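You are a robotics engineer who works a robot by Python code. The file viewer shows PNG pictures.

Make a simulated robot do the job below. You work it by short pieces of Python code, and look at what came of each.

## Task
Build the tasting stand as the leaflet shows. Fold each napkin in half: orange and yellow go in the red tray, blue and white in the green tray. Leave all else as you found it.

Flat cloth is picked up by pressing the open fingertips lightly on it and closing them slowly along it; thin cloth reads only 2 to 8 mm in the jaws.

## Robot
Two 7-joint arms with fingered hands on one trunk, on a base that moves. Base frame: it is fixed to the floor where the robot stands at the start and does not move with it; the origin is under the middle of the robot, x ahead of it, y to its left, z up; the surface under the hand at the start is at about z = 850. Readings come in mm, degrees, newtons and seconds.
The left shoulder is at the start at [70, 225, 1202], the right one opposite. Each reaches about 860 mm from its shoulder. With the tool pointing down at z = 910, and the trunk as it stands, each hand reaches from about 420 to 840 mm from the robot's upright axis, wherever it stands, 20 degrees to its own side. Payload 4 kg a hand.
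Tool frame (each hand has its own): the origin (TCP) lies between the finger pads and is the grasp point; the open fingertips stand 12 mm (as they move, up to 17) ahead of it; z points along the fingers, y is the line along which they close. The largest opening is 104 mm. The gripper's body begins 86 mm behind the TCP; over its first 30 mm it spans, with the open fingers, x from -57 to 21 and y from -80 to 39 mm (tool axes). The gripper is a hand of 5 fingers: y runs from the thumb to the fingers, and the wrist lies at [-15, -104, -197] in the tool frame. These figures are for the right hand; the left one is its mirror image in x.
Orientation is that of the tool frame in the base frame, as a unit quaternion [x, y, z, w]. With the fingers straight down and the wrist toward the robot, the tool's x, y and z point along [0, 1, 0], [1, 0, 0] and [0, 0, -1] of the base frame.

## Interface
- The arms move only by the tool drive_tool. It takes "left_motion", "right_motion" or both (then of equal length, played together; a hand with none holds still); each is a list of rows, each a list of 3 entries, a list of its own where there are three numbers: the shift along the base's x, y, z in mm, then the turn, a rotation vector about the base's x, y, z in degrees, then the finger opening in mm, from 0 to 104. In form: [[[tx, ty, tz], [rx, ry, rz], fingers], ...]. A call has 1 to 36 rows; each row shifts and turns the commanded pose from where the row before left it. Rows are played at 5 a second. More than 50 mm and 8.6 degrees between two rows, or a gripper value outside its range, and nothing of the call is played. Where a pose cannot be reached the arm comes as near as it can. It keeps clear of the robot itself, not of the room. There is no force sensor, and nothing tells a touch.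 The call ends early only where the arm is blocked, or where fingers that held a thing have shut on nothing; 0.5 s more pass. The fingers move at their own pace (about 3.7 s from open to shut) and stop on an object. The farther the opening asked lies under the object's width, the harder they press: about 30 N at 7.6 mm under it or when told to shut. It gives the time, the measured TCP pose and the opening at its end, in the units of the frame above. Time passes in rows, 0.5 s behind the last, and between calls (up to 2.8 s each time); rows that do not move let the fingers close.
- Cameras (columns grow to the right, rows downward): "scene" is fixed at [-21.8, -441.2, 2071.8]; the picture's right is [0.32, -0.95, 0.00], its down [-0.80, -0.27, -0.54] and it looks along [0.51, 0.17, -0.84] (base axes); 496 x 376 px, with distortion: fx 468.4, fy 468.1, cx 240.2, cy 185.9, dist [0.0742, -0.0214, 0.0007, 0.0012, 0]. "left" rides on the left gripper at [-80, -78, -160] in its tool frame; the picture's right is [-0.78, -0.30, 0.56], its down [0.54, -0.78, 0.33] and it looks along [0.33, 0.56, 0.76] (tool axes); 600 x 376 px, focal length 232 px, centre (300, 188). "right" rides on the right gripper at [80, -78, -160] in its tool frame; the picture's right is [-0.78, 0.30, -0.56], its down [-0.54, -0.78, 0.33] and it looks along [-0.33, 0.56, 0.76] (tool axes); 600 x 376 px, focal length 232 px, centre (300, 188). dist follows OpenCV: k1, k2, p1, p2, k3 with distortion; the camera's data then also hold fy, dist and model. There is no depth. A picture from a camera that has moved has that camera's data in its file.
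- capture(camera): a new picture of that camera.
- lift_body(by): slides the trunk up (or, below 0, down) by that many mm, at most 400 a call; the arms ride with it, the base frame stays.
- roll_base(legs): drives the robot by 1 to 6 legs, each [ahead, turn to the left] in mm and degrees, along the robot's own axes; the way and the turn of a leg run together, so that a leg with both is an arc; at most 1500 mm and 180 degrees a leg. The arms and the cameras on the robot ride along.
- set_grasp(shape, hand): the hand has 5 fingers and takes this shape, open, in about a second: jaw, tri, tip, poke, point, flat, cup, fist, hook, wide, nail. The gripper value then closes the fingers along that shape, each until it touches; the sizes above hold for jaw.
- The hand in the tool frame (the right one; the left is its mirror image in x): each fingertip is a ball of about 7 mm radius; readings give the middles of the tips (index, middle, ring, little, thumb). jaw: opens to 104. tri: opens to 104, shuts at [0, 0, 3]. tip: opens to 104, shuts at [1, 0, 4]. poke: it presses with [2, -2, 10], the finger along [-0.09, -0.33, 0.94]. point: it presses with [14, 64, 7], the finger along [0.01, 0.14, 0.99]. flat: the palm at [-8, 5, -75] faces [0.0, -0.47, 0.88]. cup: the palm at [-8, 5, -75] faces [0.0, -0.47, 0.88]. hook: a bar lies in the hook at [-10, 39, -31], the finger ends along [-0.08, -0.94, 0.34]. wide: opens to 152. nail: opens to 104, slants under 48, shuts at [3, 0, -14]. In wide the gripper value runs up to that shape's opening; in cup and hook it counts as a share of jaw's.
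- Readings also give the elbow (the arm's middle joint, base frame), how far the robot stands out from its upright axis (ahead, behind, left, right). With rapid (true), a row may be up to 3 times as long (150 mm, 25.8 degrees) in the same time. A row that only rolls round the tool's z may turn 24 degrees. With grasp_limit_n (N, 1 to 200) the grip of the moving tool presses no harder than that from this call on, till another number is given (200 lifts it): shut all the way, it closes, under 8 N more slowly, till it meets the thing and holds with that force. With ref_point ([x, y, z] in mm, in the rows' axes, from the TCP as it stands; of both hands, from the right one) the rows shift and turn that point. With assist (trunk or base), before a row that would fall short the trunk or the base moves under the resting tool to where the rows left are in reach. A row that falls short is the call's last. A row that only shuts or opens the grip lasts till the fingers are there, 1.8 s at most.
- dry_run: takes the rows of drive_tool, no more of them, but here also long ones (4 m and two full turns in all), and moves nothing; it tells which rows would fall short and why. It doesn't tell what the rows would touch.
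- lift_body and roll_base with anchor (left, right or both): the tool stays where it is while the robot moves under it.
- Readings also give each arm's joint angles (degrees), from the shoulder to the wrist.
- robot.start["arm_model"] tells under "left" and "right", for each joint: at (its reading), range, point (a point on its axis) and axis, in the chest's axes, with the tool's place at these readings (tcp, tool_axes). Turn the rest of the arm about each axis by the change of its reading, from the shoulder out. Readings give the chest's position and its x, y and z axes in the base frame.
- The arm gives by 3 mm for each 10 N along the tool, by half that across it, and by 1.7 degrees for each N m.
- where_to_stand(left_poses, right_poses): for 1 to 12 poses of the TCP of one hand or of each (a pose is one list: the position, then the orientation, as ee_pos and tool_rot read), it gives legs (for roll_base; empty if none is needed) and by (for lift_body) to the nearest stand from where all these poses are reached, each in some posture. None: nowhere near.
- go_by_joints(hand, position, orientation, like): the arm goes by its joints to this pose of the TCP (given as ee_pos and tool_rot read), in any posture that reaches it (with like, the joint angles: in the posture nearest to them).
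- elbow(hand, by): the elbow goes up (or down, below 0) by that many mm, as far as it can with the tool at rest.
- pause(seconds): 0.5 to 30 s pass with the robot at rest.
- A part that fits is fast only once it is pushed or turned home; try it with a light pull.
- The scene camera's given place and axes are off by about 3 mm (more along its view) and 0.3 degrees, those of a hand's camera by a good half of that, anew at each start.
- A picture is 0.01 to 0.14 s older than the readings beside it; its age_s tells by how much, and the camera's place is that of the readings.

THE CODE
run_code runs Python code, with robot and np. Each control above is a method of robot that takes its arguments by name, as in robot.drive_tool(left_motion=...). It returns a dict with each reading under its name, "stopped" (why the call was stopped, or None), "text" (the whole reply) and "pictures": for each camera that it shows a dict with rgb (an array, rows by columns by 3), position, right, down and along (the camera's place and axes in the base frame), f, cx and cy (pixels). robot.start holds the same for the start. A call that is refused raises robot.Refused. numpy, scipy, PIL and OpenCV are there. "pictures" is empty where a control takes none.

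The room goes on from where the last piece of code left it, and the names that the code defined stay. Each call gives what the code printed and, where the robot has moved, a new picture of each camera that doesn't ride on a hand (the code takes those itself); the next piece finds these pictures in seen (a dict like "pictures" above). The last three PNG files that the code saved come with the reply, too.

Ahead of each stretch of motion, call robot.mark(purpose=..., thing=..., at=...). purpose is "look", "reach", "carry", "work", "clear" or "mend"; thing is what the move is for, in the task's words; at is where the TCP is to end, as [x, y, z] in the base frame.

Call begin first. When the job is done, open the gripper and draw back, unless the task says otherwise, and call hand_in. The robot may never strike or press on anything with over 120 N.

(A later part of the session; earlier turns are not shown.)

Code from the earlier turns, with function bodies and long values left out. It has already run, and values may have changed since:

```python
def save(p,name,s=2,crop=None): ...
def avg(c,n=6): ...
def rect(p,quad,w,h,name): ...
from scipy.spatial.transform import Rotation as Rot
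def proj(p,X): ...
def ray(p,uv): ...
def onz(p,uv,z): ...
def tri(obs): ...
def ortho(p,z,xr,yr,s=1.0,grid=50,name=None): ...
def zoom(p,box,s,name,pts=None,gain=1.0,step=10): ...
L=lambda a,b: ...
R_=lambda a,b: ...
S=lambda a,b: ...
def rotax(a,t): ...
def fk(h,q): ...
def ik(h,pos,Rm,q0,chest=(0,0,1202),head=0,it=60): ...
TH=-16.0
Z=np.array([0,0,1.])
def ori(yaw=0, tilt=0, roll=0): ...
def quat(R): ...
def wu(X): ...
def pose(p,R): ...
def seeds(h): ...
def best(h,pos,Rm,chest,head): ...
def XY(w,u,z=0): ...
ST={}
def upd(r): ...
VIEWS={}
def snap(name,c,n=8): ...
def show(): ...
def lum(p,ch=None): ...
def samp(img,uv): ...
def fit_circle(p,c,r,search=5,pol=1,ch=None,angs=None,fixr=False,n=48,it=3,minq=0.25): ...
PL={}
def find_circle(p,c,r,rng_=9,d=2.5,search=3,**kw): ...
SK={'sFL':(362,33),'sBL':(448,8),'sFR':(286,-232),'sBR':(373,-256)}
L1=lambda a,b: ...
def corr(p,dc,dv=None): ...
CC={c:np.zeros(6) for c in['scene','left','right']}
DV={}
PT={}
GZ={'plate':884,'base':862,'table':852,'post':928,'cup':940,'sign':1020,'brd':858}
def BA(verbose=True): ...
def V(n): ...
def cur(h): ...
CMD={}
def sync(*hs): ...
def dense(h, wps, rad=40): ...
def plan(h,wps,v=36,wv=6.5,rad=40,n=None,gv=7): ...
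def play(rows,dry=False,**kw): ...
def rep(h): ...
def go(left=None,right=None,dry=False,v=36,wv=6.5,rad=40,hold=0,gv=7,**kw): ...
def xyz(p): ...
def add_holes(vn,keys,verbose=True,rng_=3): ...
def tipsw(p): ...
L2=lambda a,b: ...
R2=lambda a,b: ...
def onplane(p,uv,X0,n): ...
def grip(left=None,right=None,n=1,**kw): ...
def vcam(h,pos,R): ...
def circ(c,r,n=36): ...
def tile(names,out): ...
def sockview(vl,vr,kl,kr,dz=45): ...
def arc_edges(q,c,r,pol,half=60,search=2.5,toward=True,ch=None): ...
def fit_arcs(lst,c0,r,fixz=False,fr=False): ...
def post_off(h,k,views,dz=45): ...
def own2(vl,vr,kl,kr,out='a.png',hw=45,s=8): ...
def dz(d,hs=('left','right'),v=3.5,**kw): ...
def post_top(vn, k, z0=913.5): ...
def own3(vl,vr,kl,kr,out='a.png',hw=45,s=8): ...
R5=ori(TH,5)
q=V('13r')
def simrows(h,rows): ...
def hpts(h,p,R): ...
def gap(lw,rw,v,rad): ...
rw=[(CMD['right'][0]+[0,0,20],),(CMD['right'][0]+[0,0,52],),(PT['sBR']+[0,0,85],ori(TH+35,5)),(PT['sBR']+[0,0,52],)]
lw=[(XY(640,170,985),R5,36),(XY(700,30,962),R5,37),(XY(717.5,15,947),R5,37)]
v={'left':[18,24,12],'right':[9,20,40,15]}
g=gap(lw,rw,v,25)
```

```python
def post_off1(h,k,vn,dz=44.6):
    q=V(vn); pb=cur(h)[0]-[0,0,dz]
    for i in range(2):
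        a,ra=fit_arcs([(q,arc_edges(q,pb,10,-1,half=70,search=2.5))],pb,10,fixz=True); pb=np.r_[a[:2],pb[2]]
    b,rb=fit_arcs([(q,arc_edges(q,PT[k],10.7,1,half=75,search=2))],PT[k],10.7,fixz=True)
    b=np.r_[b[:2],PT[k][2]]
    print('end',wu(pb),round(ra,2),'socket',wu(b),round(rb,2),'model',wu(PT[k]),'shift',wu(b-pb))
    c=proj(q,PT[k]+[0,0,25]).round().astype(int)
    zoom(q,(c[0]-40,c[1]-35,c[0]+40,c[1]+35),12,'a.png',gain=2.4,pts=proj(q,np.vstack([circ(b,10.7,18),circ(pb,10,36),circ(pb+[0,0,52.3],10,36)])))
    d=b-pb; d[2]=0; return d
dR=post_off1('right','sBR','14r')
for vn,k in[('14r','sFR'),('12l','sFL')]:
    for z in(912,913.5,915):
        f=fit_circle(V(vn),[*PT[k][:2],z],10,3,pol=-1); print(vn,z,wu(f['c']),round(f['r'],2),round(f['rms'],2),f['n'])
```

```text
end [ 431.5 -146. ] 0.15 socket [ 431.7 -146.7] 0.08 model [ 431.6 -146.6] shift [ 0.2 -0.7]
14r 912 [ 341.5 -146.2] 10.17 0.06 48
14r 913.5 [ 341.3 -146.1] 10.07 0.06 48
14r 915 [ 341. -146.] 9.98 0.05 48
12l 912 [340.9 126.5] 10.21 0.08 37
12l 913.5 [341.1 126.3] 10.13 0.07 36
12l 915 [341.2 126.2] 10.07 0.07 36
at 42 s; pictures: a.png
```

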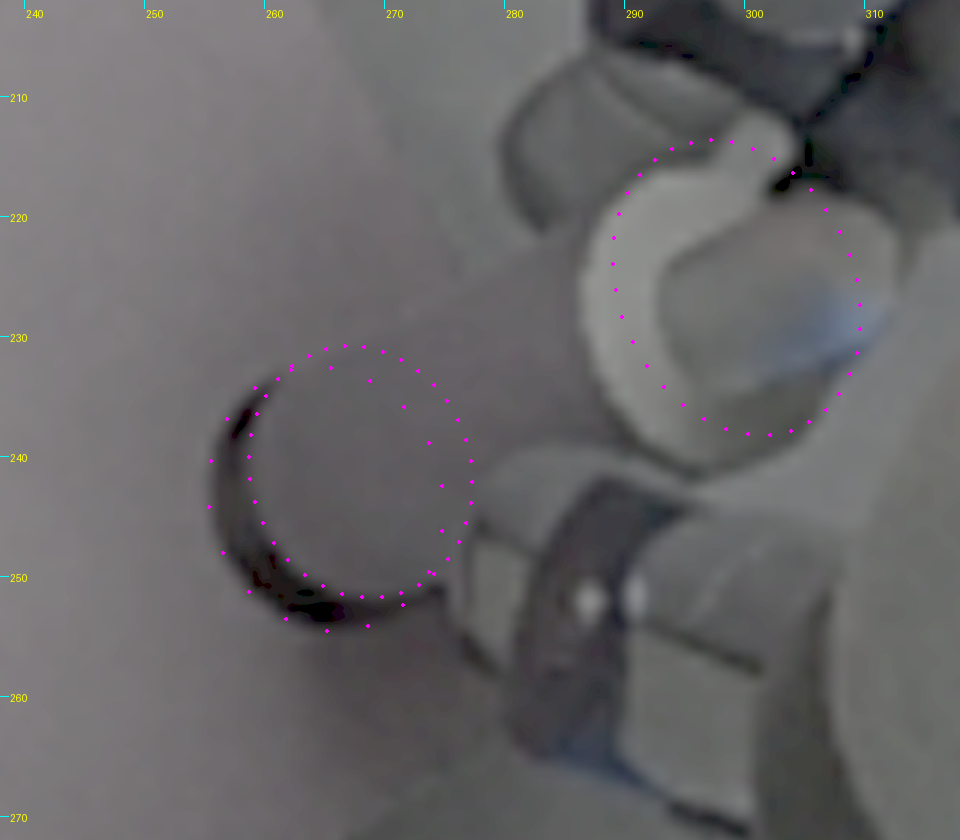

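```python
def post_pose(h,k,vn,dz=44.6):
    q=V(vn); d=post_off1(h,k,vn,dz); b=np.r_[PT[k][:2],0]
    pb=cur(h)[0]-[0,0,dz]
    for i in range(2):
        a,ra=fit_arcs([(q,arc_edges(q,pb,10,-1,half=70))],pb,10,fixz=True); pb=np.r_[a[:2],pb[2]]
    best_=None
    for ox in(-3,0,3):
      for oy in(-3,0,3):
        pt=pb+[ox,oy,52.3]
        try:
          for i in range(3):
            E=arc_edges(q,pt,10,-1,half=60,search=3); a,ra=fit_arcs([(q,E)],pt,10,fixz=True); pt=np.r_[a[:2],pt[2]]
          if len(E)>18 and(best_ is None or ra<best_[0]): best_=(ra,pt)
        except Exception as e: pass
    pt=best_[1]; ax=(pt-pb)/np.linalg.norm(pt-pb); rv=np.cross(ax,Z); print('top',wu(pt),round(best_[0],2),'lean',np.degrees(np.linalg.norm(rv)).round(1))
    c=proj(q,PT[k]+[0,0,25]).round().astype(int)
    zoom(q,(c[0]-40,c[1]-35,c[0]+40,c[1]+35),10,'a.png',gain=2.4,pts=proj(q,np.vstack([circ(pb+d+[0,0,PT[k][2]-pb[2]],10.7,18),circ(pb,10,36),circ(pt,10,36)])))
    M=Rot.from_rotvec(rv).as_matrix(); p,R=CMD[h]; pm=cur(h)[0]
    return p+(pb+M@(pm-pb)-pm)+d, M@R
pR,RR_=post_pose('right','sBR','14r'); print(wu(pR),pR[2])
```

```text
end [ 431.5 -146. ] 0.15 socket [ 431.7 -146.7] 0.08 model [ 431.6 -146.6] shift [ 0.2 -0.7]
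top [ 428.  -147.2] 0.76 lean 4.0
[ 434.8 -146.4] 925.8222455719109
at 42 s; pictures: a.png
```

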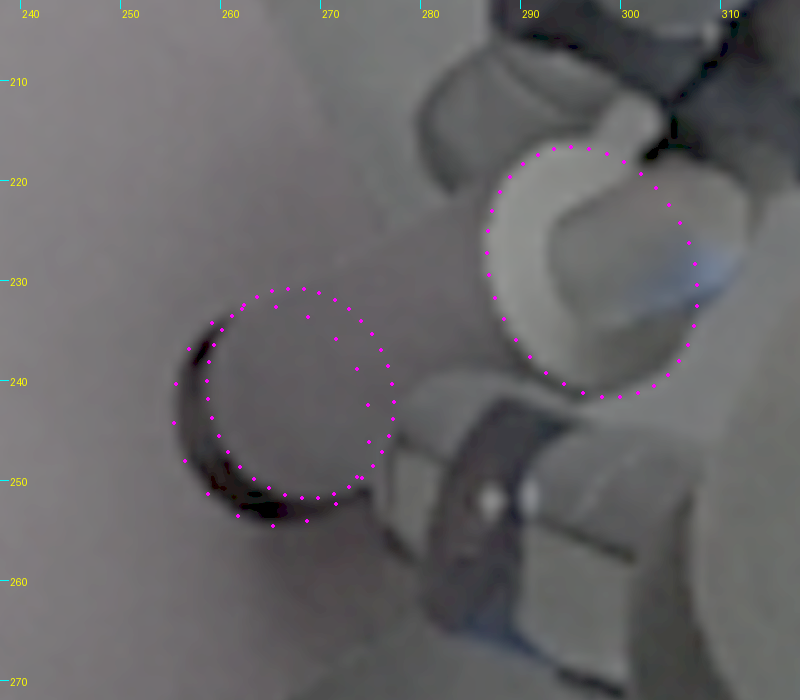

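```python
robot.mark(purpose='work',thing='post',at=xyz(pR-[0,0,22]))
r=go(left=[(XY(719,14.7,925),),(XY(719.8,14.7,902.8),)],right=[(pR-[0,0,2],RR_),(pR-[0,0,22.5],)],v={'left':[8,7],'right':[2.2,4]},wv=2.2,rad=0)
print(ST['right_fingertips'])
snap('15l','left');snap('15r','right')
q=V('15l');zoom(q,(240,150,360,270),6,'t0.jpg',gain=1.6,pts=proj(q,np.vstack([tipsw(q),circ(PT['q2'],10,18)])))
q=V('15r');zoom(q,(240,170,330,290),6,'t1.jpg',gain=2.2,pts=np.vstack([proj(q,circ(PT['sBR'],10.7,18)),post_top('15r','sBR')]));tile(['t0.jpg','t1.jpg'],'a.png')
```

```text
left wuz [719.4  13.9] 903.8 err [-0.6 -0.6  1. ] [-0.45 -0.01  0.2 ] grip 34.2 q [64.0, 3.0, -82.0, 46.0, 30.0, -50.0, 62.0]
right wuz [ 434.6 -146.2] 904.8 err [-0.1  0.3  1.5] [ 0.25 -0.08 -0.24] grip 10.9 q [22.0, 50.0, -51.0, 120.0, 34.0, -54.0, 24.0]
[[8.9, 10.4, 3.9], [-10.5, 11.1, 4.5], [-24.9, -4.7, -66.3], [-36.5, -6.0, -70.6], [-1.3, -15.9, 2.8]]
at 44 s; pictures: scene, a.png
```

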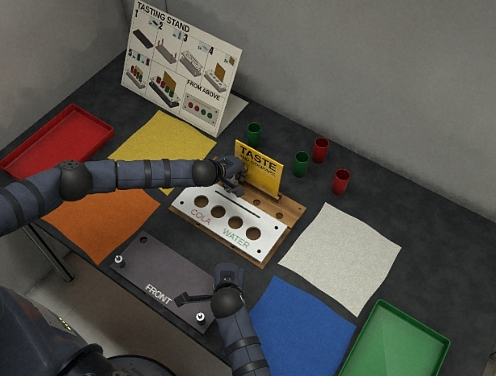

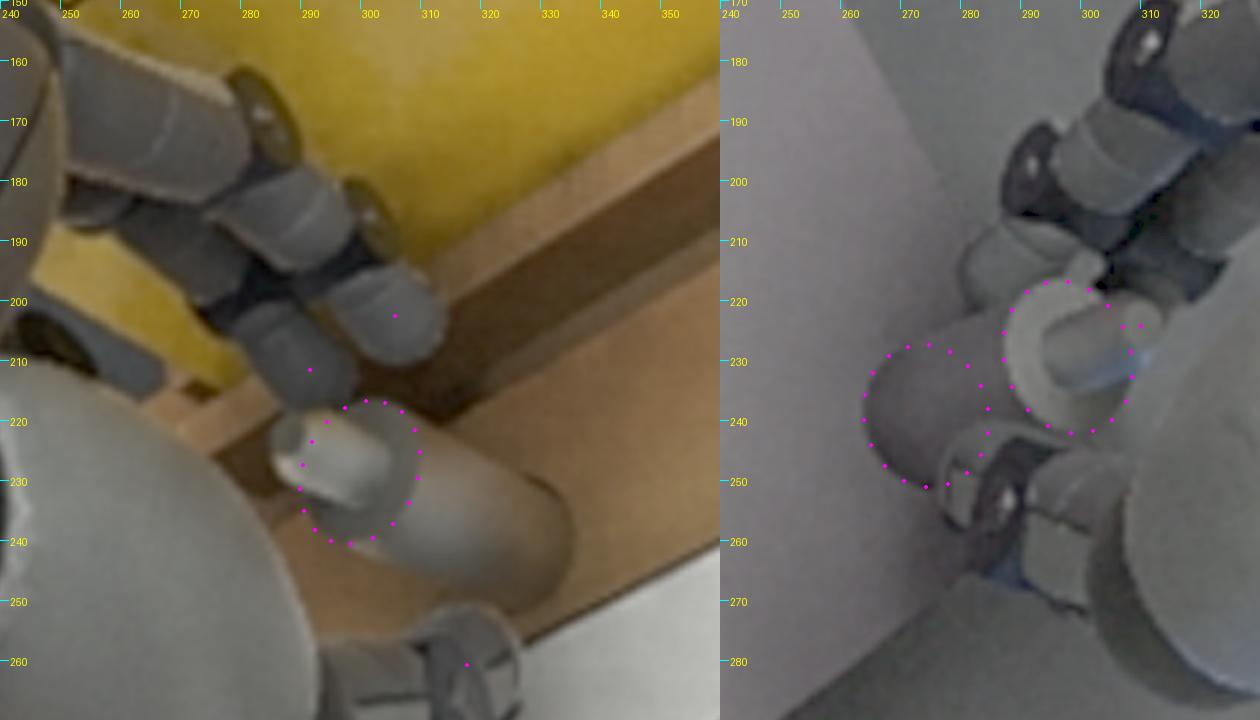

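```python
robot.mark(purpose='clear',thing='post',at=xyz(CMD['right'][0]+[0,0,55]))
r=grip(left=0,right=34,grasp_limit_n=14)
snap('16l','left');q=V('16l');zoom(q,(240,150,360,270),6,'a.png',gain=1.6,pts=proj(q,np.vstack([tipsw(q),circ(PT['q2'],10,18)])))
for nm,h,p,R in[('pickR','right',XY(623,-162,880),ori(TH+90)),('pickL','left',XY(623,113,880),ori(TH-90)),('plR','right',XY(379,-147,920),ori(TH+90)),('plL','left',XY(379,128,920),ori(TH-90))]:
    print(nm,best(h,p,R,(0,0,1312),TH))
lw=[(CMD['left'][0]+[0,0,20],),(CMD['left'][0]+[0,0,52],),(PT['sBL']+[0,0,85],ori(TH-35,3)),(PT['sBL']+[0,0,52],)]
rw=[(CMD['right'][0]+[0,0,55],None,36),(XY(560,-200,985),ori(TH+70),52),(XY(623,-162,930),ori(TH+90),59)]
v={'left':[9,20,36,15],'right':[10,18,12]}
print(gap(lw,rw,v,25)); r=go(lw,rw,v=v,rad=25,dry=True)
```

```text
left wuz [720.2  13.9] 903.1 err [ 0.1 -0.8  0.3] [-0.46 -0.01  0.27] grip 10.4 q [64.0, 3.0, -82.0, 46.0, 30.0, -50.0, 62.0]
right wuz [ 434.9 -146.6] 903.1 err [ 0.  -0.2 -0.2] [ 0.25 -0.08 -0.24] grip 33.2 q [22.0, 50.0, -51.0, 119.0, 33.0, -54.0, 24.0]
left [[-9.1, 10.4, 3.9], [9.1, 13.0, 4.0], [24.4, -7.4, -60.1], [36.2, -7.6, -65.3], [0.8, -13.7, 3.0]]
right [[9.4, 23.0, 4.2], [-8.5, 24.7, 4.3], [-24.6, -7.3, -56.7], [-35.9, -8.1, -61.2], [-1.2, -24.3, 3.7]]
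pickR (37, array([ 60.,  22., -67.,  39., 103., -69., -87.]), array([ 346., -329., -149.]), array([ 638., -266., -235.]))
pickL (38, array([ 60.,  17., -67.,  40.,  99., -67., -82.]), array([ 351.,  306., -154.]), array([ 638.,  218., -235.]))
plR (29, array([ 32.,  54., -56., 115.,  81., -60., -46.]), array([ 188., -483., -169.]), array([ 394., -251., -195.]))
plL (29, array([ 33.,  51., -57., 115.,  78., -60., -43.]), array([ 197.,  472., -179.]), array([ 394.,  233., -195.]))
[220, 219, 218, 218, 217, 205, 181, 169, 169, 183, 206, 236, 270, 290, 302, 315, 332, 345, 346, 346, 346]
every row is in reach
left fingertips at the last pose, as now bent (base frame): [[449.0, -11.0, 923.0], [465.0, -2.0, 923.0], [462.0, 26.0, 986.0], [471.0, 34.0, 992.0], [441.0, 13.0, 922.0]]
right fingertips at the last pose, as now bent (base frame): [[551.0, -303.0, 926.0], [569.0, -307.0, 926.0], [576.0, -341.0, 987.0], [586.0, -345.0, 992.0], [548.0, -352.0, 927.0]]
at 45 s; pictures: scene, a.png
```

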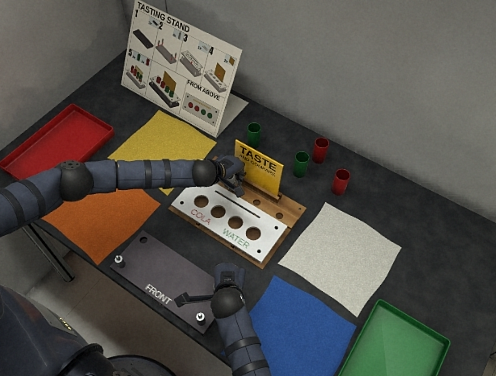

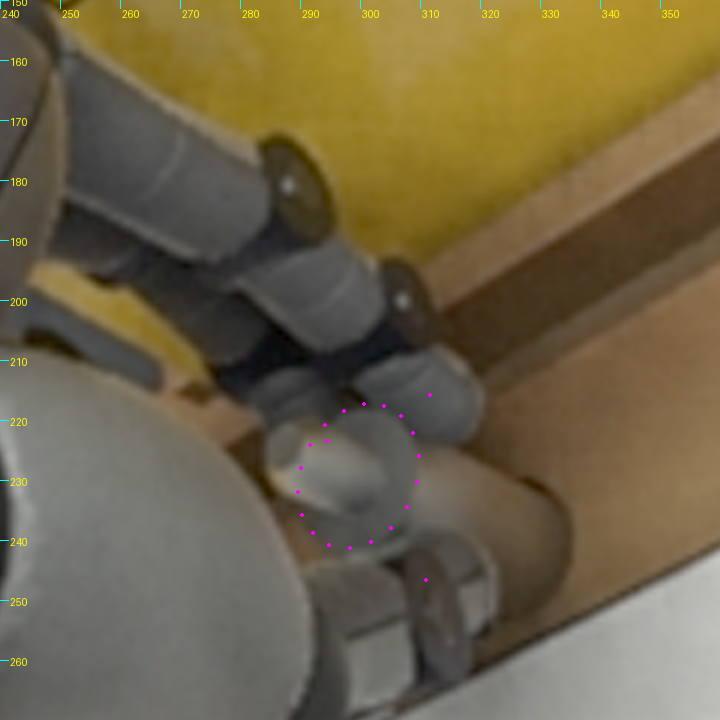

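```python
robot.mark(purpose='carry',thing='post',at=xyz(PT['sBL']+[0,0,32]))
lw[2]=(PT['sBL']+[0,0,85],ori(TH-35,4))
r=go(lw,rw,v=v,rad=25)
snap('17l','left',16);snap('17r','right');save(VIEWS['17r'],'r.png',2.5)
pL,RL_=post_pose('left','sBL','17l',dz=45.5); print(wu(pL),pL[2])
```

```text
left wuz [431.7 126.5] 925.7 err [ 0.2 -0.7 -0.2] [-0.18  0.14  0.04] grip 10.4 q [54.0, 56.0, -90.0, 124.0, 24.0, -47.0, 53.0]
right wuz [ 622.2 -161.9] 930.4 err [-0.7  0.3  0.4] [ 0.05  0.34 -0.55] grip 57.8 q [58.0, 24.0, -54.0, 49.0, 90.0, -77.0, -78.0]
end [433.9 127.6] 0.12 socket [432.1 127.4] 0.09 model [431.3 127.1] shift [-1.9 -0.2]
top [432.5 128.4] 0.52 lean 1.8
[430.7 126.2] 925.9342530007771
at 50 s; pictures: scene, r.png, a.png
```

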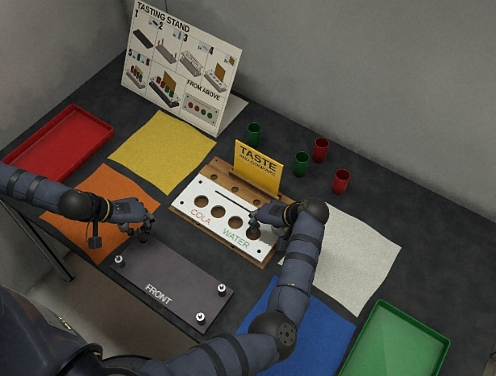

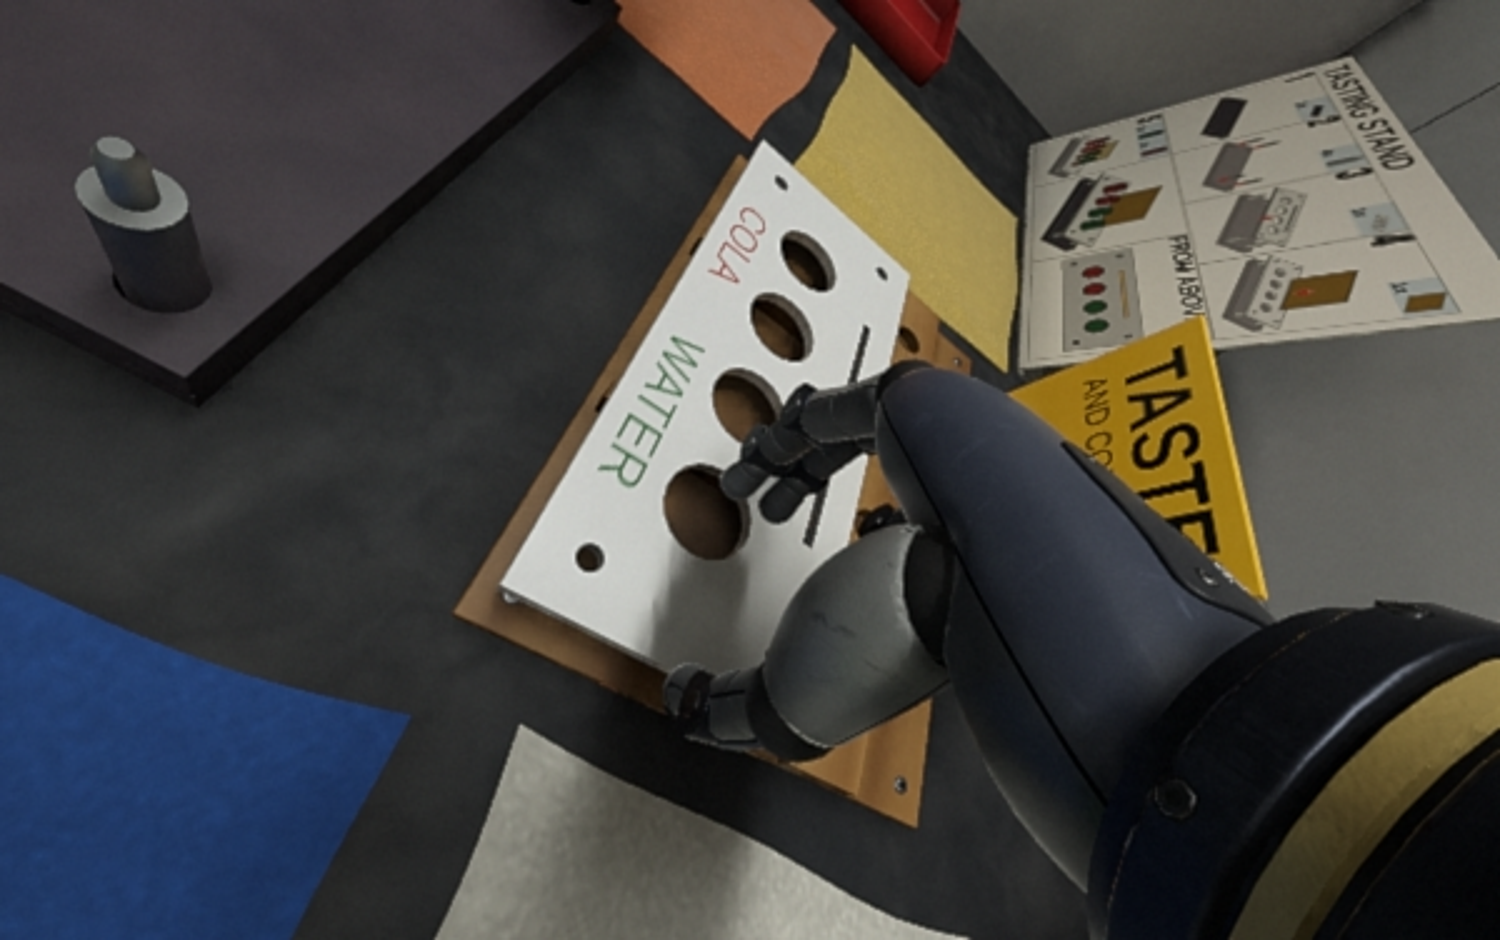

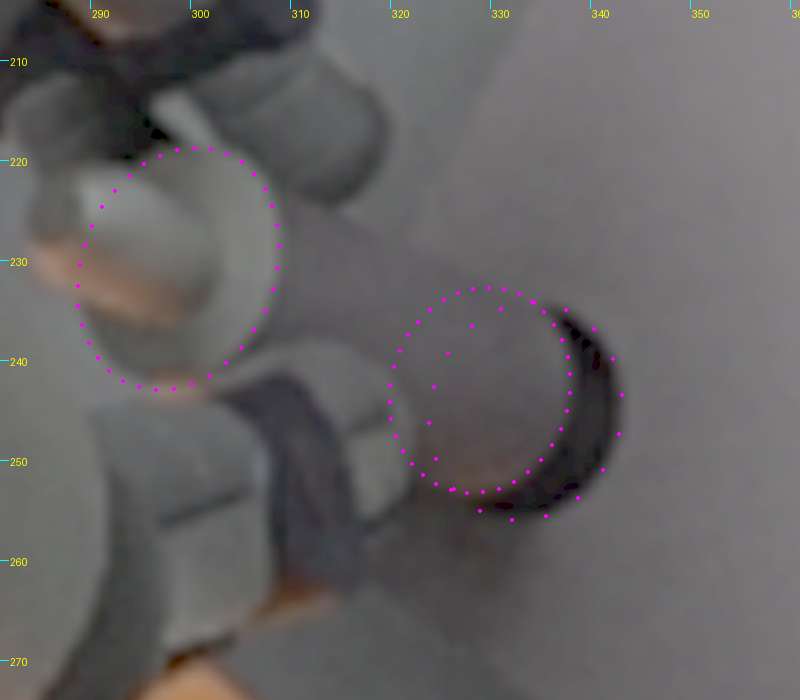

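```python
robot.mark(purpose='work',thing='post',at=xyz(pL-[0,0,21]))
r=go(left=[(pL-[0,0,2],RL_),(pL-[0,0,21.5],)],v=[2.2,4],wv=2.2,rad=0)
print(ST['left_fingertips'])
snap('18l','left')
q=V('18l');zoom(q,(270,190,360,280),8,'a.png',gain=2.2,pts=np.vstack([proj(q,circ(PT['sBL'],10.7,18)),post_top('18l','sBL')]))
```

```text
left wuz [431.3 125.1] 906.4 err [ 0.3 -1.2  2. ] [-0.1   0.07  0.15] grip 10.4 q [53.0, 54.0, -90.0, 121.0, 24.0, -47.0, 52.0]
[[-9.1, 10.4, 3.9], [9.1, 13.0, 4.0], [25.1, -5.5, -65.7], [37.4, -4.6, -71.0], [1.2, -13.7, 2.8]]
at 51 s; pictures: scene, a.png
```

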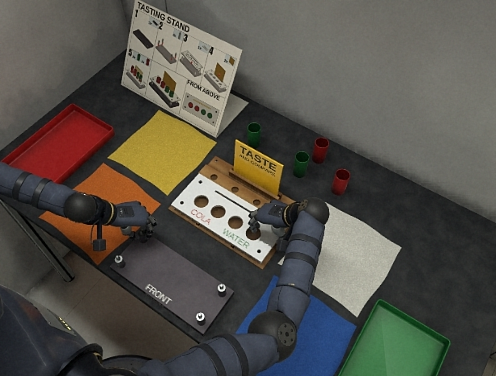

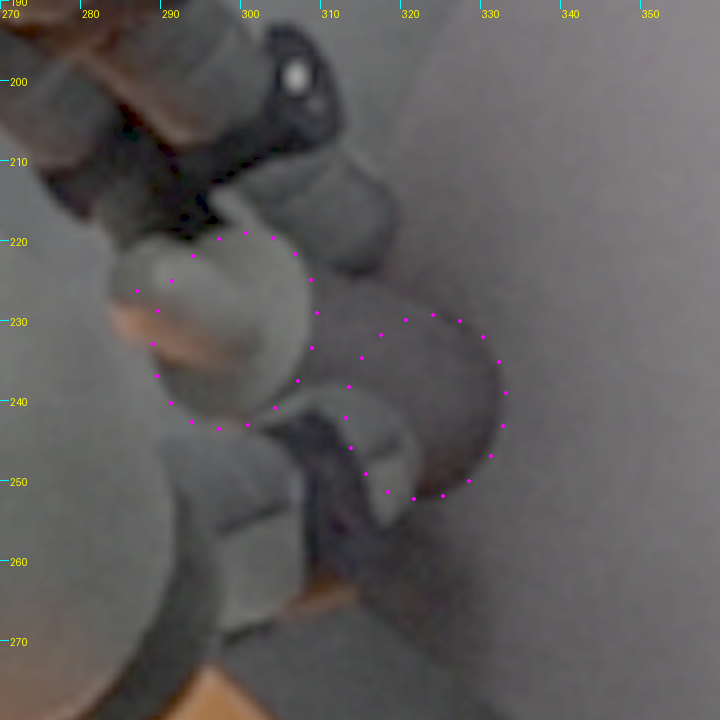

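```python
robot.mark(purpose='clear',thing='post',at=xyz(CMD['left'][0]+[0,0,55]))
r=grip(left=37)
robot.mark(purpose='reach',thing='top plate',at=xyz(XY(623,113,880)))
lw=[(CMD['left'][0]+[0,0,55],None,38),(XY(560,140,980),ori(TH-70),54),(XY(623,113,930),ori(TH-90),61)]
r=go(left=lw,v=[14,30,16],rad=25)
snap('19l','left');snap('19r','right');snap('19s','scene');save(VIEWS['19l'],'l.png',2.5)
add_holes('19l',['H2','H3','hFL','hFR','hBR']);add_holes('19r',['H0','H1','hFR','hFL','hBL']);add_holes('14l',['H2','hBL','hBR']);add_holes('12r',['H1','hBR']);add_holes('12l',['H0','H1','H2','H3','hFL','hBL','hFR','hBR','sBL'])
BA(False); print({c:CC[c].round(2) for c in CC},{g:round(GZ[g],1) for g in GZ})
for k in list(SK)+list(PL)+['plFL','plBL','plFR','plBR']: print(k,wu(PT[k]))
for v_ in DV: print(v_,DV[v_].round(2))
q=V('19r');zoom(q,(170,200,290,290),10,'a.png',gain=1.5,pts=proj(q,np.array([PT['plFR']-[0,0,d] for d in(0,3,6,9)])))
```

```text
left wuz [431.7 125.3] 904.5 err [ 0.7 -1.1  0.1] [0.01 0.11 0.15] grip 38.4 q [53.0, 54.0, -90.0, 120.0, 24.0, -47.0, 52.0]
left [[-9.0, 25.6, 4.5], [9.3, 26.0, 4.2], [25.9, -6.8, -56.9], [35.7, -8.2, -61.5], [0.2, -26.4, 2.6]]
left wuz [623.6 112. ] 930.5 err [ 0.3 -1.1  0.5] [-0.08  0.24  0.26] grip 59.2 q [70.0, 23.0, -84.0, 50.0, 114.0, -63.0, -76.0]
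19l H2 [ 1.3 -0.5  0. ] 21.45 0.2 48
19l H3 [ 1.3 -1.   0. ] 21.27 0.28 48
19l hFL [ 1.  -0.2  0. ] 5.25 0.1 48
19l hFR [ 1.  -0.7  0. ] 4.64 0.29 48
19l hBR [ 1.1 -1.   0. ] 4.72 0.37 48
19r H0 [ 0.1 -1.7  0. ] 21.39 0.36 48
19r H1 [-0.1 -1.6  0. ] 21.51 0.22 48
19r hFR [ 0.1 -1.1  0. ] 5.34 0.06 48
19r hFL [-0.2 -2.1  0. ] 4.91 0.31 48
19r hBL [-0.4 -2.   0. ] 4.9 0.32 48
14l H2 [0.3 0.1 0. ] 21.83 0.11 48
14l hBL [ 0.2 -0.2  0. ] 5.16 0.1 48
14l hBR [0.3 0.  0. ] 5.42 0.08 44
12r H1 [0.6 0.1 0. ] 21.88 0.14 48
12r hBR [0.5 0.1 0. ] 5.3 0.12 48
12l H0 [-0.  -0.1  0. ] 21.37 0.2 48
12l H1 [ 0.1 -0.3  0. ] 21.38 0.21 48
12l H2 [ 0.1 -0.3  0. ] 21.4 0.23 48
12l H3 [ 0.1 -0.2  0. ] 21.41 0.25 48
12l hFL [-0.1 -0.1  0. ] 4.85 0.16 48
12l hBL [ 0.1 -0.1  0. ] 4.7 0.2 48
12l hFR [ 0. -0.  0.] 4.97 0.22 48
12l hBR [-0.  -0.3  0. ] 4.75 0.28 48
12l sBL [-0.1  0.1  0. ] 10.67 0.14 48
{'scene': array([ 1.16, -0.33, -0.73,  0.17, -0.01, -0.34]), 'left': array([-0.84, -0.74, -0.91, -0.11, -0.04, -0.02]), 'right': array([ 0.21,  0.36,  3.18, -0.08, -0.02,  0.14])} {'plate': np.float64(880.3), 'base': np.float64(873.7), 'table': np.float64(852.9), 'post': np.float64(925.9), 'cup': np.float64(935.4), 'sign': np.float64(1016.6), 'brd': np.float64(857.2), 'sh': np.float64(909.7), 'hd': np.float64(868.9)}
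sFL [342.4 127. ]
sBL [431.8 126.9]
sFR [ 342.5 -146.8]
sBR [ 432.2 -146.9]
H0 [623.6  68.1]
H1 [623.5   6.2]
H2 [623.3 -55.7]
H3 [ 623.2 -117.7]
hBL [676.7 112.1]
hFL [586.8 112.2]
hBR [ 676.1 -161.8]
hFR [ 586.2 -161.6]
plFL [563.4 135.8]
plBL [701.2 134.8]
plFR [ 562.5 -185.7]
plBR [ 699.4 -185.4]
0l [ 0.08  0.    0.15 -0.   -0.03  0.01]
0r [ 0.08 -0.08  0.26 -0.   -0.03 -0.04]
0s [ 0. -0.  0. -0. -0.  0.]
1l [ 0.1  -0.01  0.23  0.01  0.    0.01]
1r [ 0.21  0.04 -0.07  0.03  0.01 -0.03]
2l [-0.09 -0.07  0.06 -0.02 -0.02  0.01]
2r [-0.04 -0.04 -0.24  0.01  0.03  0.02]
5l [ 0.15  0.13 -0.22  0.02 -0.   -0.01]
5r [-0.07 -0.06 -0.15 -0.01 -0.    0.01]
12l [ 0.17  0.1  -0.02  0.01 -0.    0.01]
12r [-0.24 -0.04 -0.08  0.    0.02  0.01]
14l [-0.15 -0.11  0.09  0.01  0.   -0.  ]
19l [-0.14  0.05 -0.21  0.03  0.01 -0.02]
19r [-0.08  0.13  0.19  0.03 -0.    0.02]
at 57 s; pictures: scene, l.png, a.png
```

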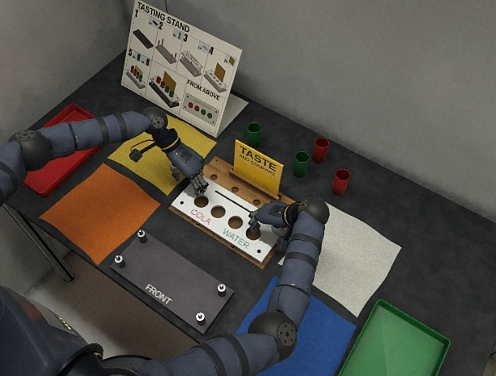

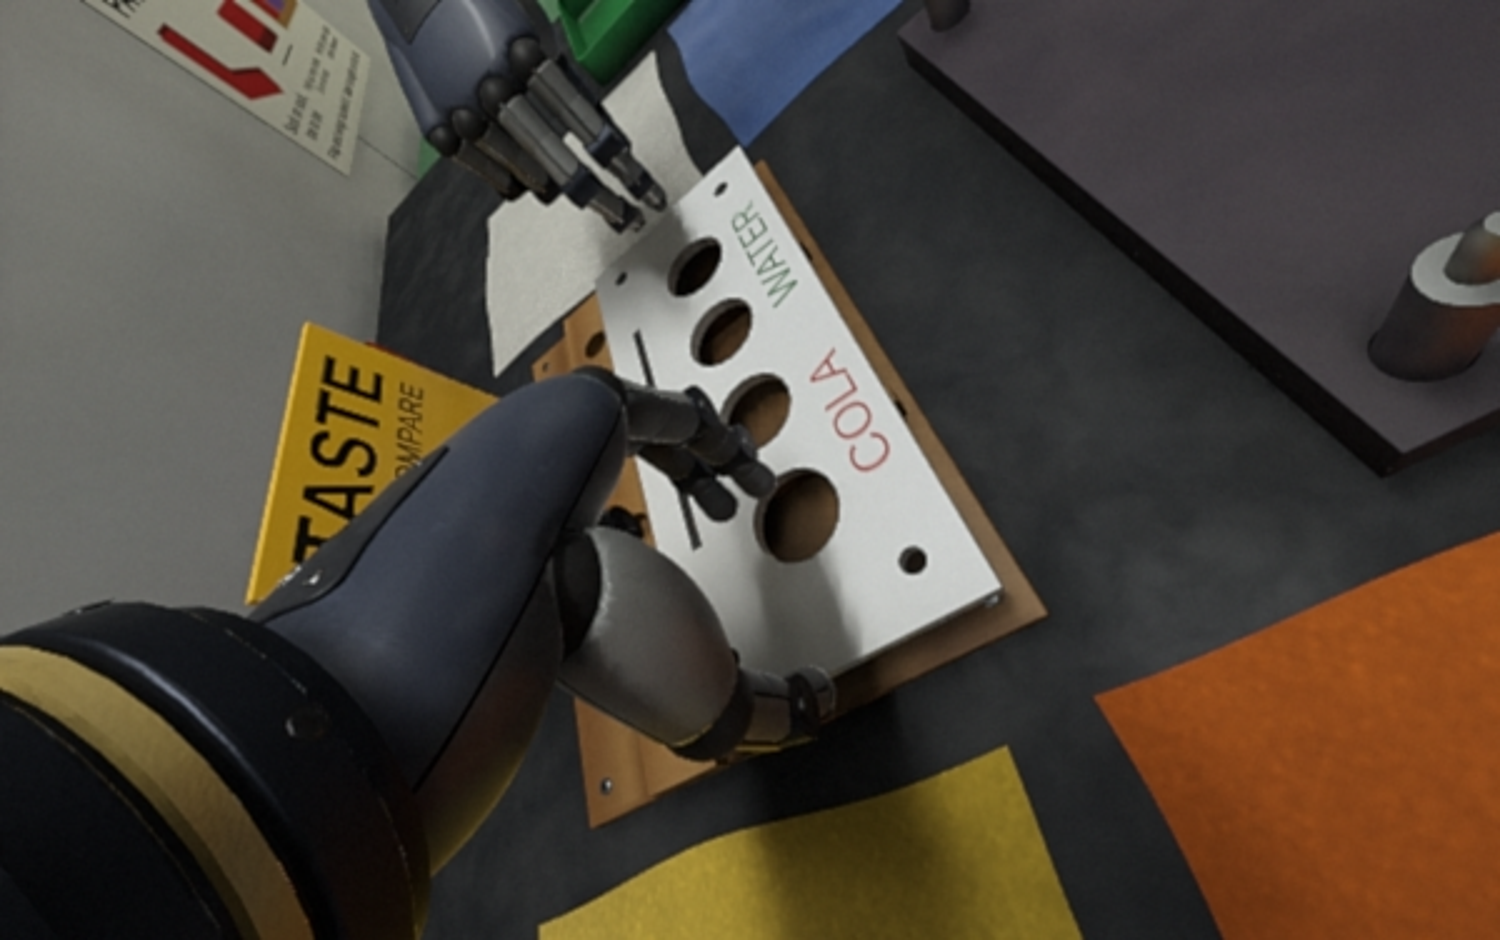

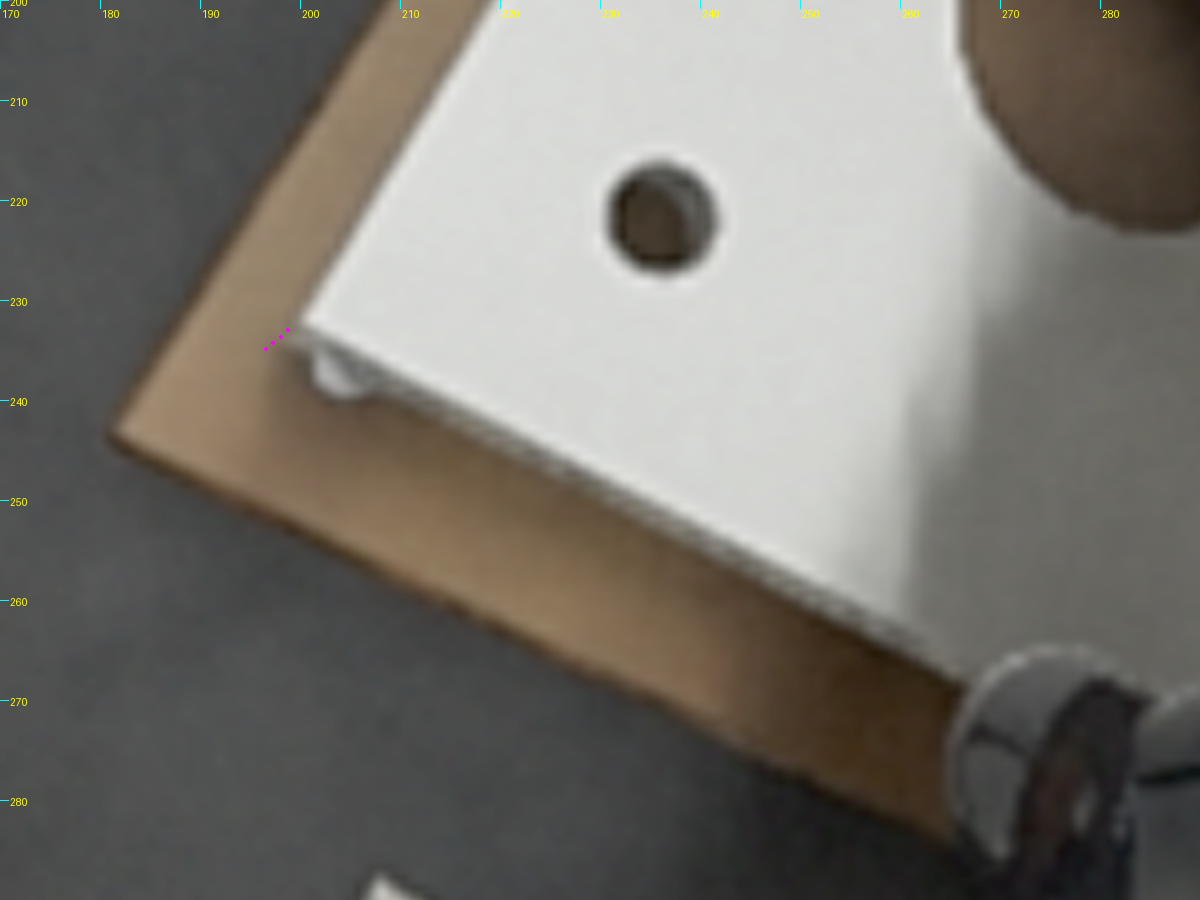

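```python
sync()
CMD['left']=(CMD['left'][0],CMD['left'][1])
r=go(left=[(XY(623.6,111.8,900),ori(TH-90)),(XY(623.6,111.8,879.5),)],right=[(XY(623.2,-161.4,900),ori(TH+90)),(XY(623.2,-161.4,879.5),)],v=[14,8],rad=5)
snap('20l','left');snap('20r','right')
def both(vl,vr,out='a.png',gain=1.5,pl=None,pr=None):
    q=V(vl);zoom(q,(250,130,430,310),4,'t0.jpg',gain=gain,pts=proj(q,tipsw(q) if pl is None else pl))
    q=V(vr);zoom(q,(170,130,350,310),4,'t1.jpg',gain=gain,pts=proj(q,tipsw(q) if pr is None else pr));tile(['t0.jpg','t1.jpg'],out)
both('20l','20r')
```

```text
left wuz [623.8 112.3] 878.7 err [ 0.3  0.4 -0.8] [ 0.03  0.23 -0.32] grip 59.2 q [66.0, 18.0, -84.0, 39.0, 116.0, -62.0, -84.0]
right wuz [ 623.5 -160.8] 879.4 err [ 0.4  0.5 -0.1] [ 0.34 -0.05  0.02] grip 57.8 q [56.0, 19.0, -53.0, 39.0, 90.0, -74.0, -86.0]
at 58 s; pictures: scene, a.png
```

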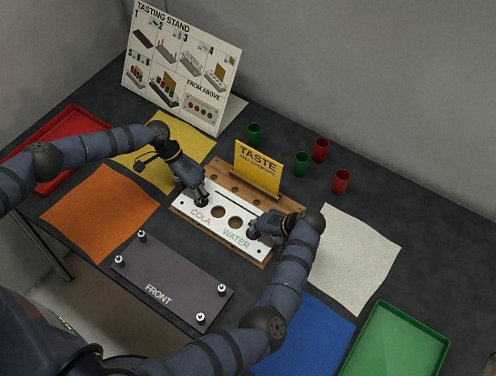

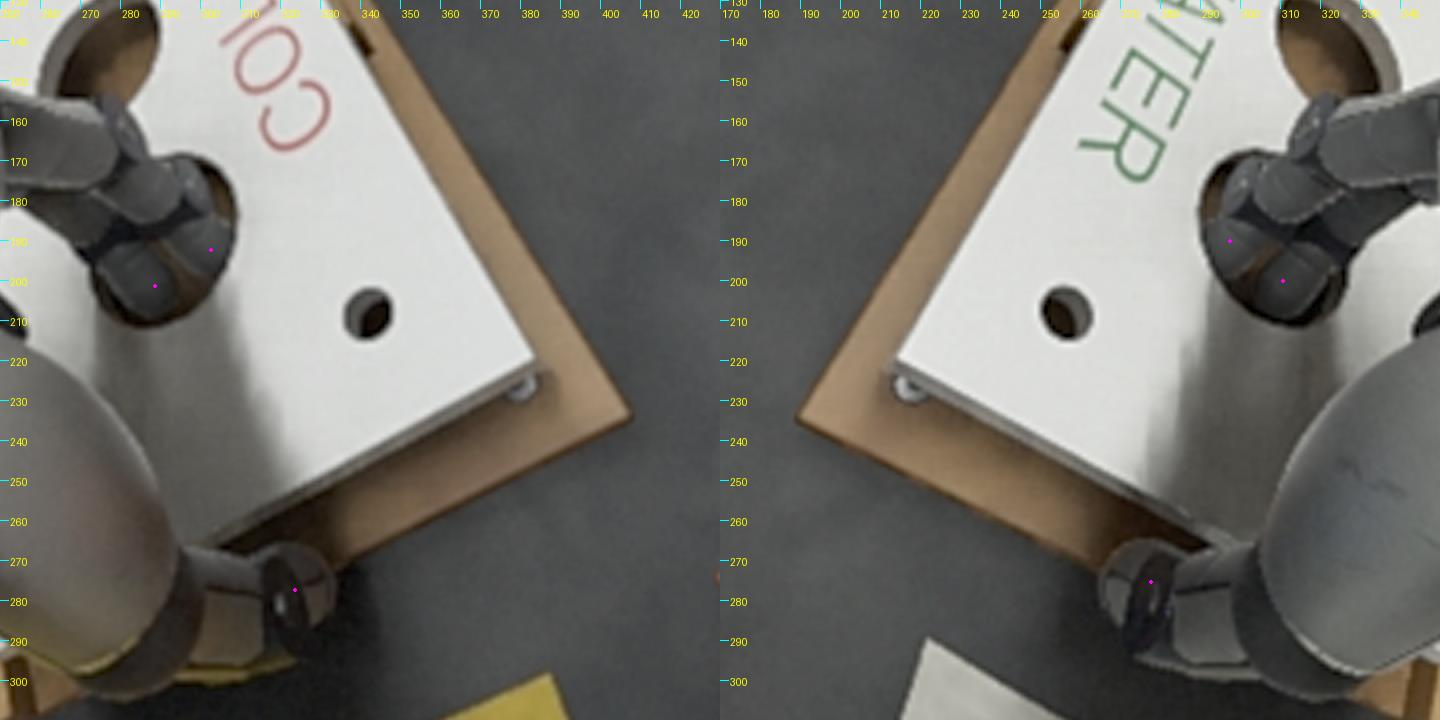

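```python
r=grip(0,0,grasp_limit_n=14)
robot.mark(purpose='carry',thing='top plate',at=xyz(XY(379,-147,920)))
r=dz(25,v=8)
print(ST['left_fingertips'],ST['right_fingertips'])
snap('21l','left');snap('21r','right');both('21l','21r')
```

```text
left wuz [623.9 112.1] 879.0 err [ 0.3  0.2 -0.5] [ 0.03  0.23 -0.21] grip 39.3 q [66.0, 18.0, -84.0, 39.0, 116.0, -62.0, -84.0]
right wuz [ 623.4 -160.7] 879.3 err [ 0.4  0.6 -0.2] [ 0.34 -0.05  0.02] grip 38.4 q [56.0, 19.0, -53.0, 39.0, 90.0, -74.0, -86.0]
left [[-9.3, 27.1, 3.5], [9.2, 26.4, 4.1], [25.2, -6.9, -61.3], [36.0, -7.0, -66.8], [0.3, -28.9, 2.6]]
right [[8.9, 26.7, 4.5], [-9.2, 25.6, 4.2], [-24.9, -8.0, -62.6], [-35.7, -8.1, -67.5], [0.0, -27.3, 2.5]]
left wuz [623.6 111.9] 903.7 err [ 0.   0.1 -0.8] [ 0.03  0.23 -0.21] grip 38.9 q [68.0, 21.0, -84.0, 45.0, 115.0, -62.0, -80.0]
right wuz [ 623.3 -161.1] 903.8 err [ 0.1  0.2 -0.7] [ 0.23 -0.03  0.02] grip 37.2 q [57.0, 22.0, -53.0, 45.0, 90.0, -75.0, -82.0]
[[-9.3, 27.1, 3.5], [9.2, 26.4, 4.1], [25.2, -4.8, -64.9], [36.8, -6.4, -70.2], [0.3, -28.9, 2.6]] [[8.9, 26.7, 4.5], [-9.2, 25.6, 4.2], [-25.2, -4.9, -64.3], [-37.2, -6.2, -70.1], [0.0, -27.3, 2.5]]
at 61 s; pictures: scene, a.png
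```

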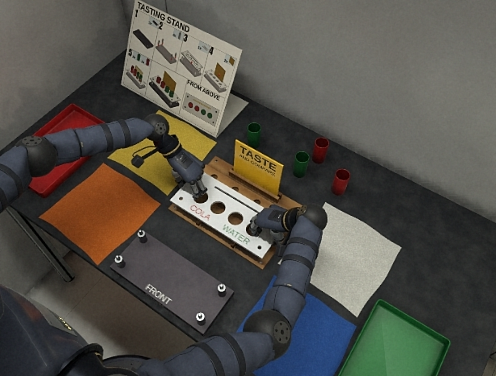

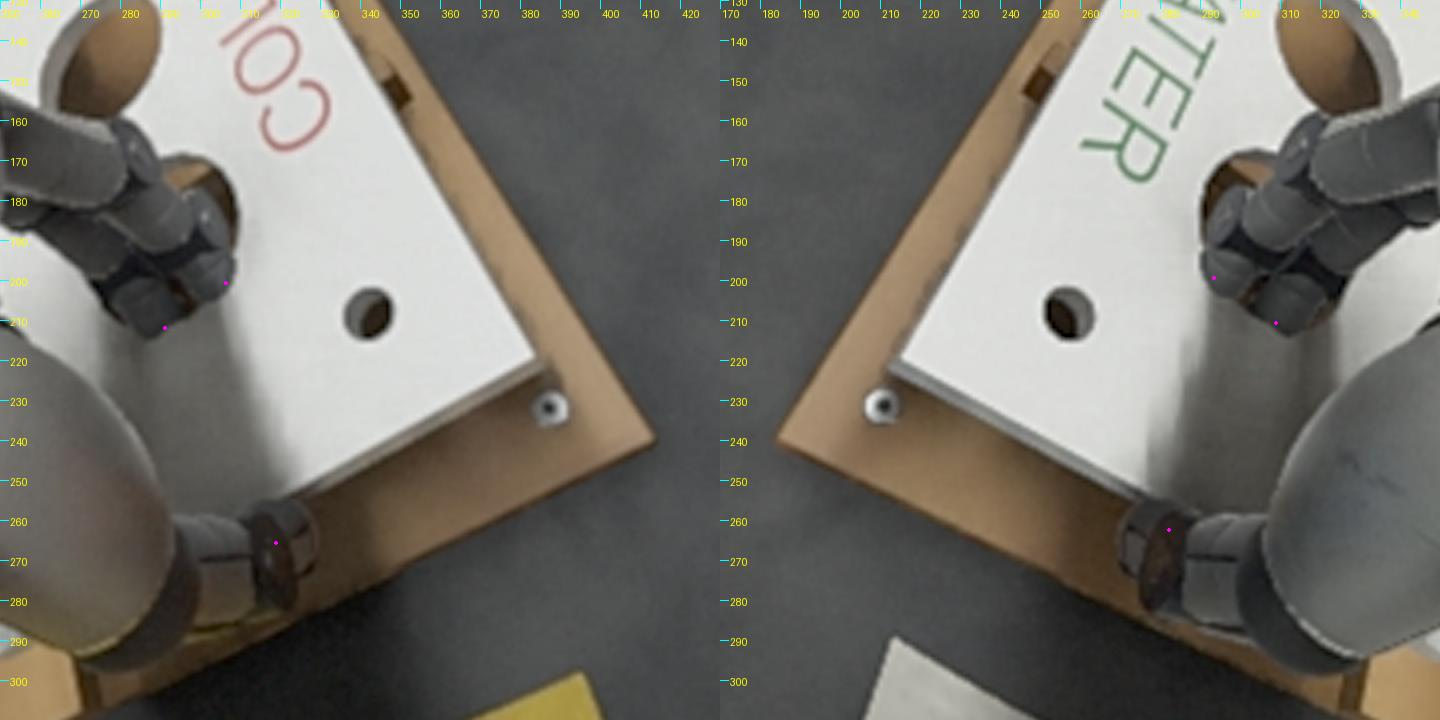

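```python
def two(dl,dr,**kw):
    # same timing for both hands; dl, dr: lists of offsets from the commanded place
    rl,_,_=plan('left',[(CMD['left'][0]+d,) for d in dl],**kw); rr,_,_=plan('right',[(CMD['right'][0]+d,) for d in dr],n=len(rl),**kw)
    return {'left':rl,'right':rr}
zc=CMD['left'][0][2]
dl=[XY(-10,0,960-zc),XY(-244.6,14.85,960-zc),XY(-244.6,14.85,942-zc)]
dr=[XY(-10,0,960-zc),XY(-243.8,14.85,960-zc),XY(-243.8,14.85,942-zc)]
rows=two(dl,dr,v=[18,28,10],rad=30)
r=play(rows,dry=True)
if 'every row' in r['text']:
    r=play(rows)
    snap('22l','left',12);snap('22r','right',12);save(VIEWS['22l'],'l.png',2.5);save(VIEWS['22r'],'r.png',2.5)
```

```text
every row is in reach
left fingertips at the last pose, as now bent (base frame): [[383.0, -5.0, 938.0], [400.0, -10.0, 938.0], [424.0, 15.0, 1007.0], [436.0, 13.0, 1012.0], [407.0, 46.0, 939.0]]
right fingertips at the last pose, as now bent (base frame): [[323.0, -218.0, 938.0], [340.0, -223.0, 938.0], [347.0, -257.0, 1007.0], [358.0, -261.0, 1012.0], [317.0, -272.0, 939.0]]
left wuz [378.6 127. ] 941.4 err [-0.3  0.4 -0.6] [ 0.11 -0.02 -0.21] grip 38.8 q [68.0, 57.0, -97.0, 117.0, 89.0, -42.0, -38.0]
right wuz [ 379.7 -146. ] 941.6 err [ 0.4  0.4 -0.4] [ 0.08 -0.24 -0.1 ] grip 37.1 q [33.0, 55.0, -54.0, 117.0, 82.0, -62.0, -44.0]
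at 64 s; pictures: scene, l.png, r.png
```

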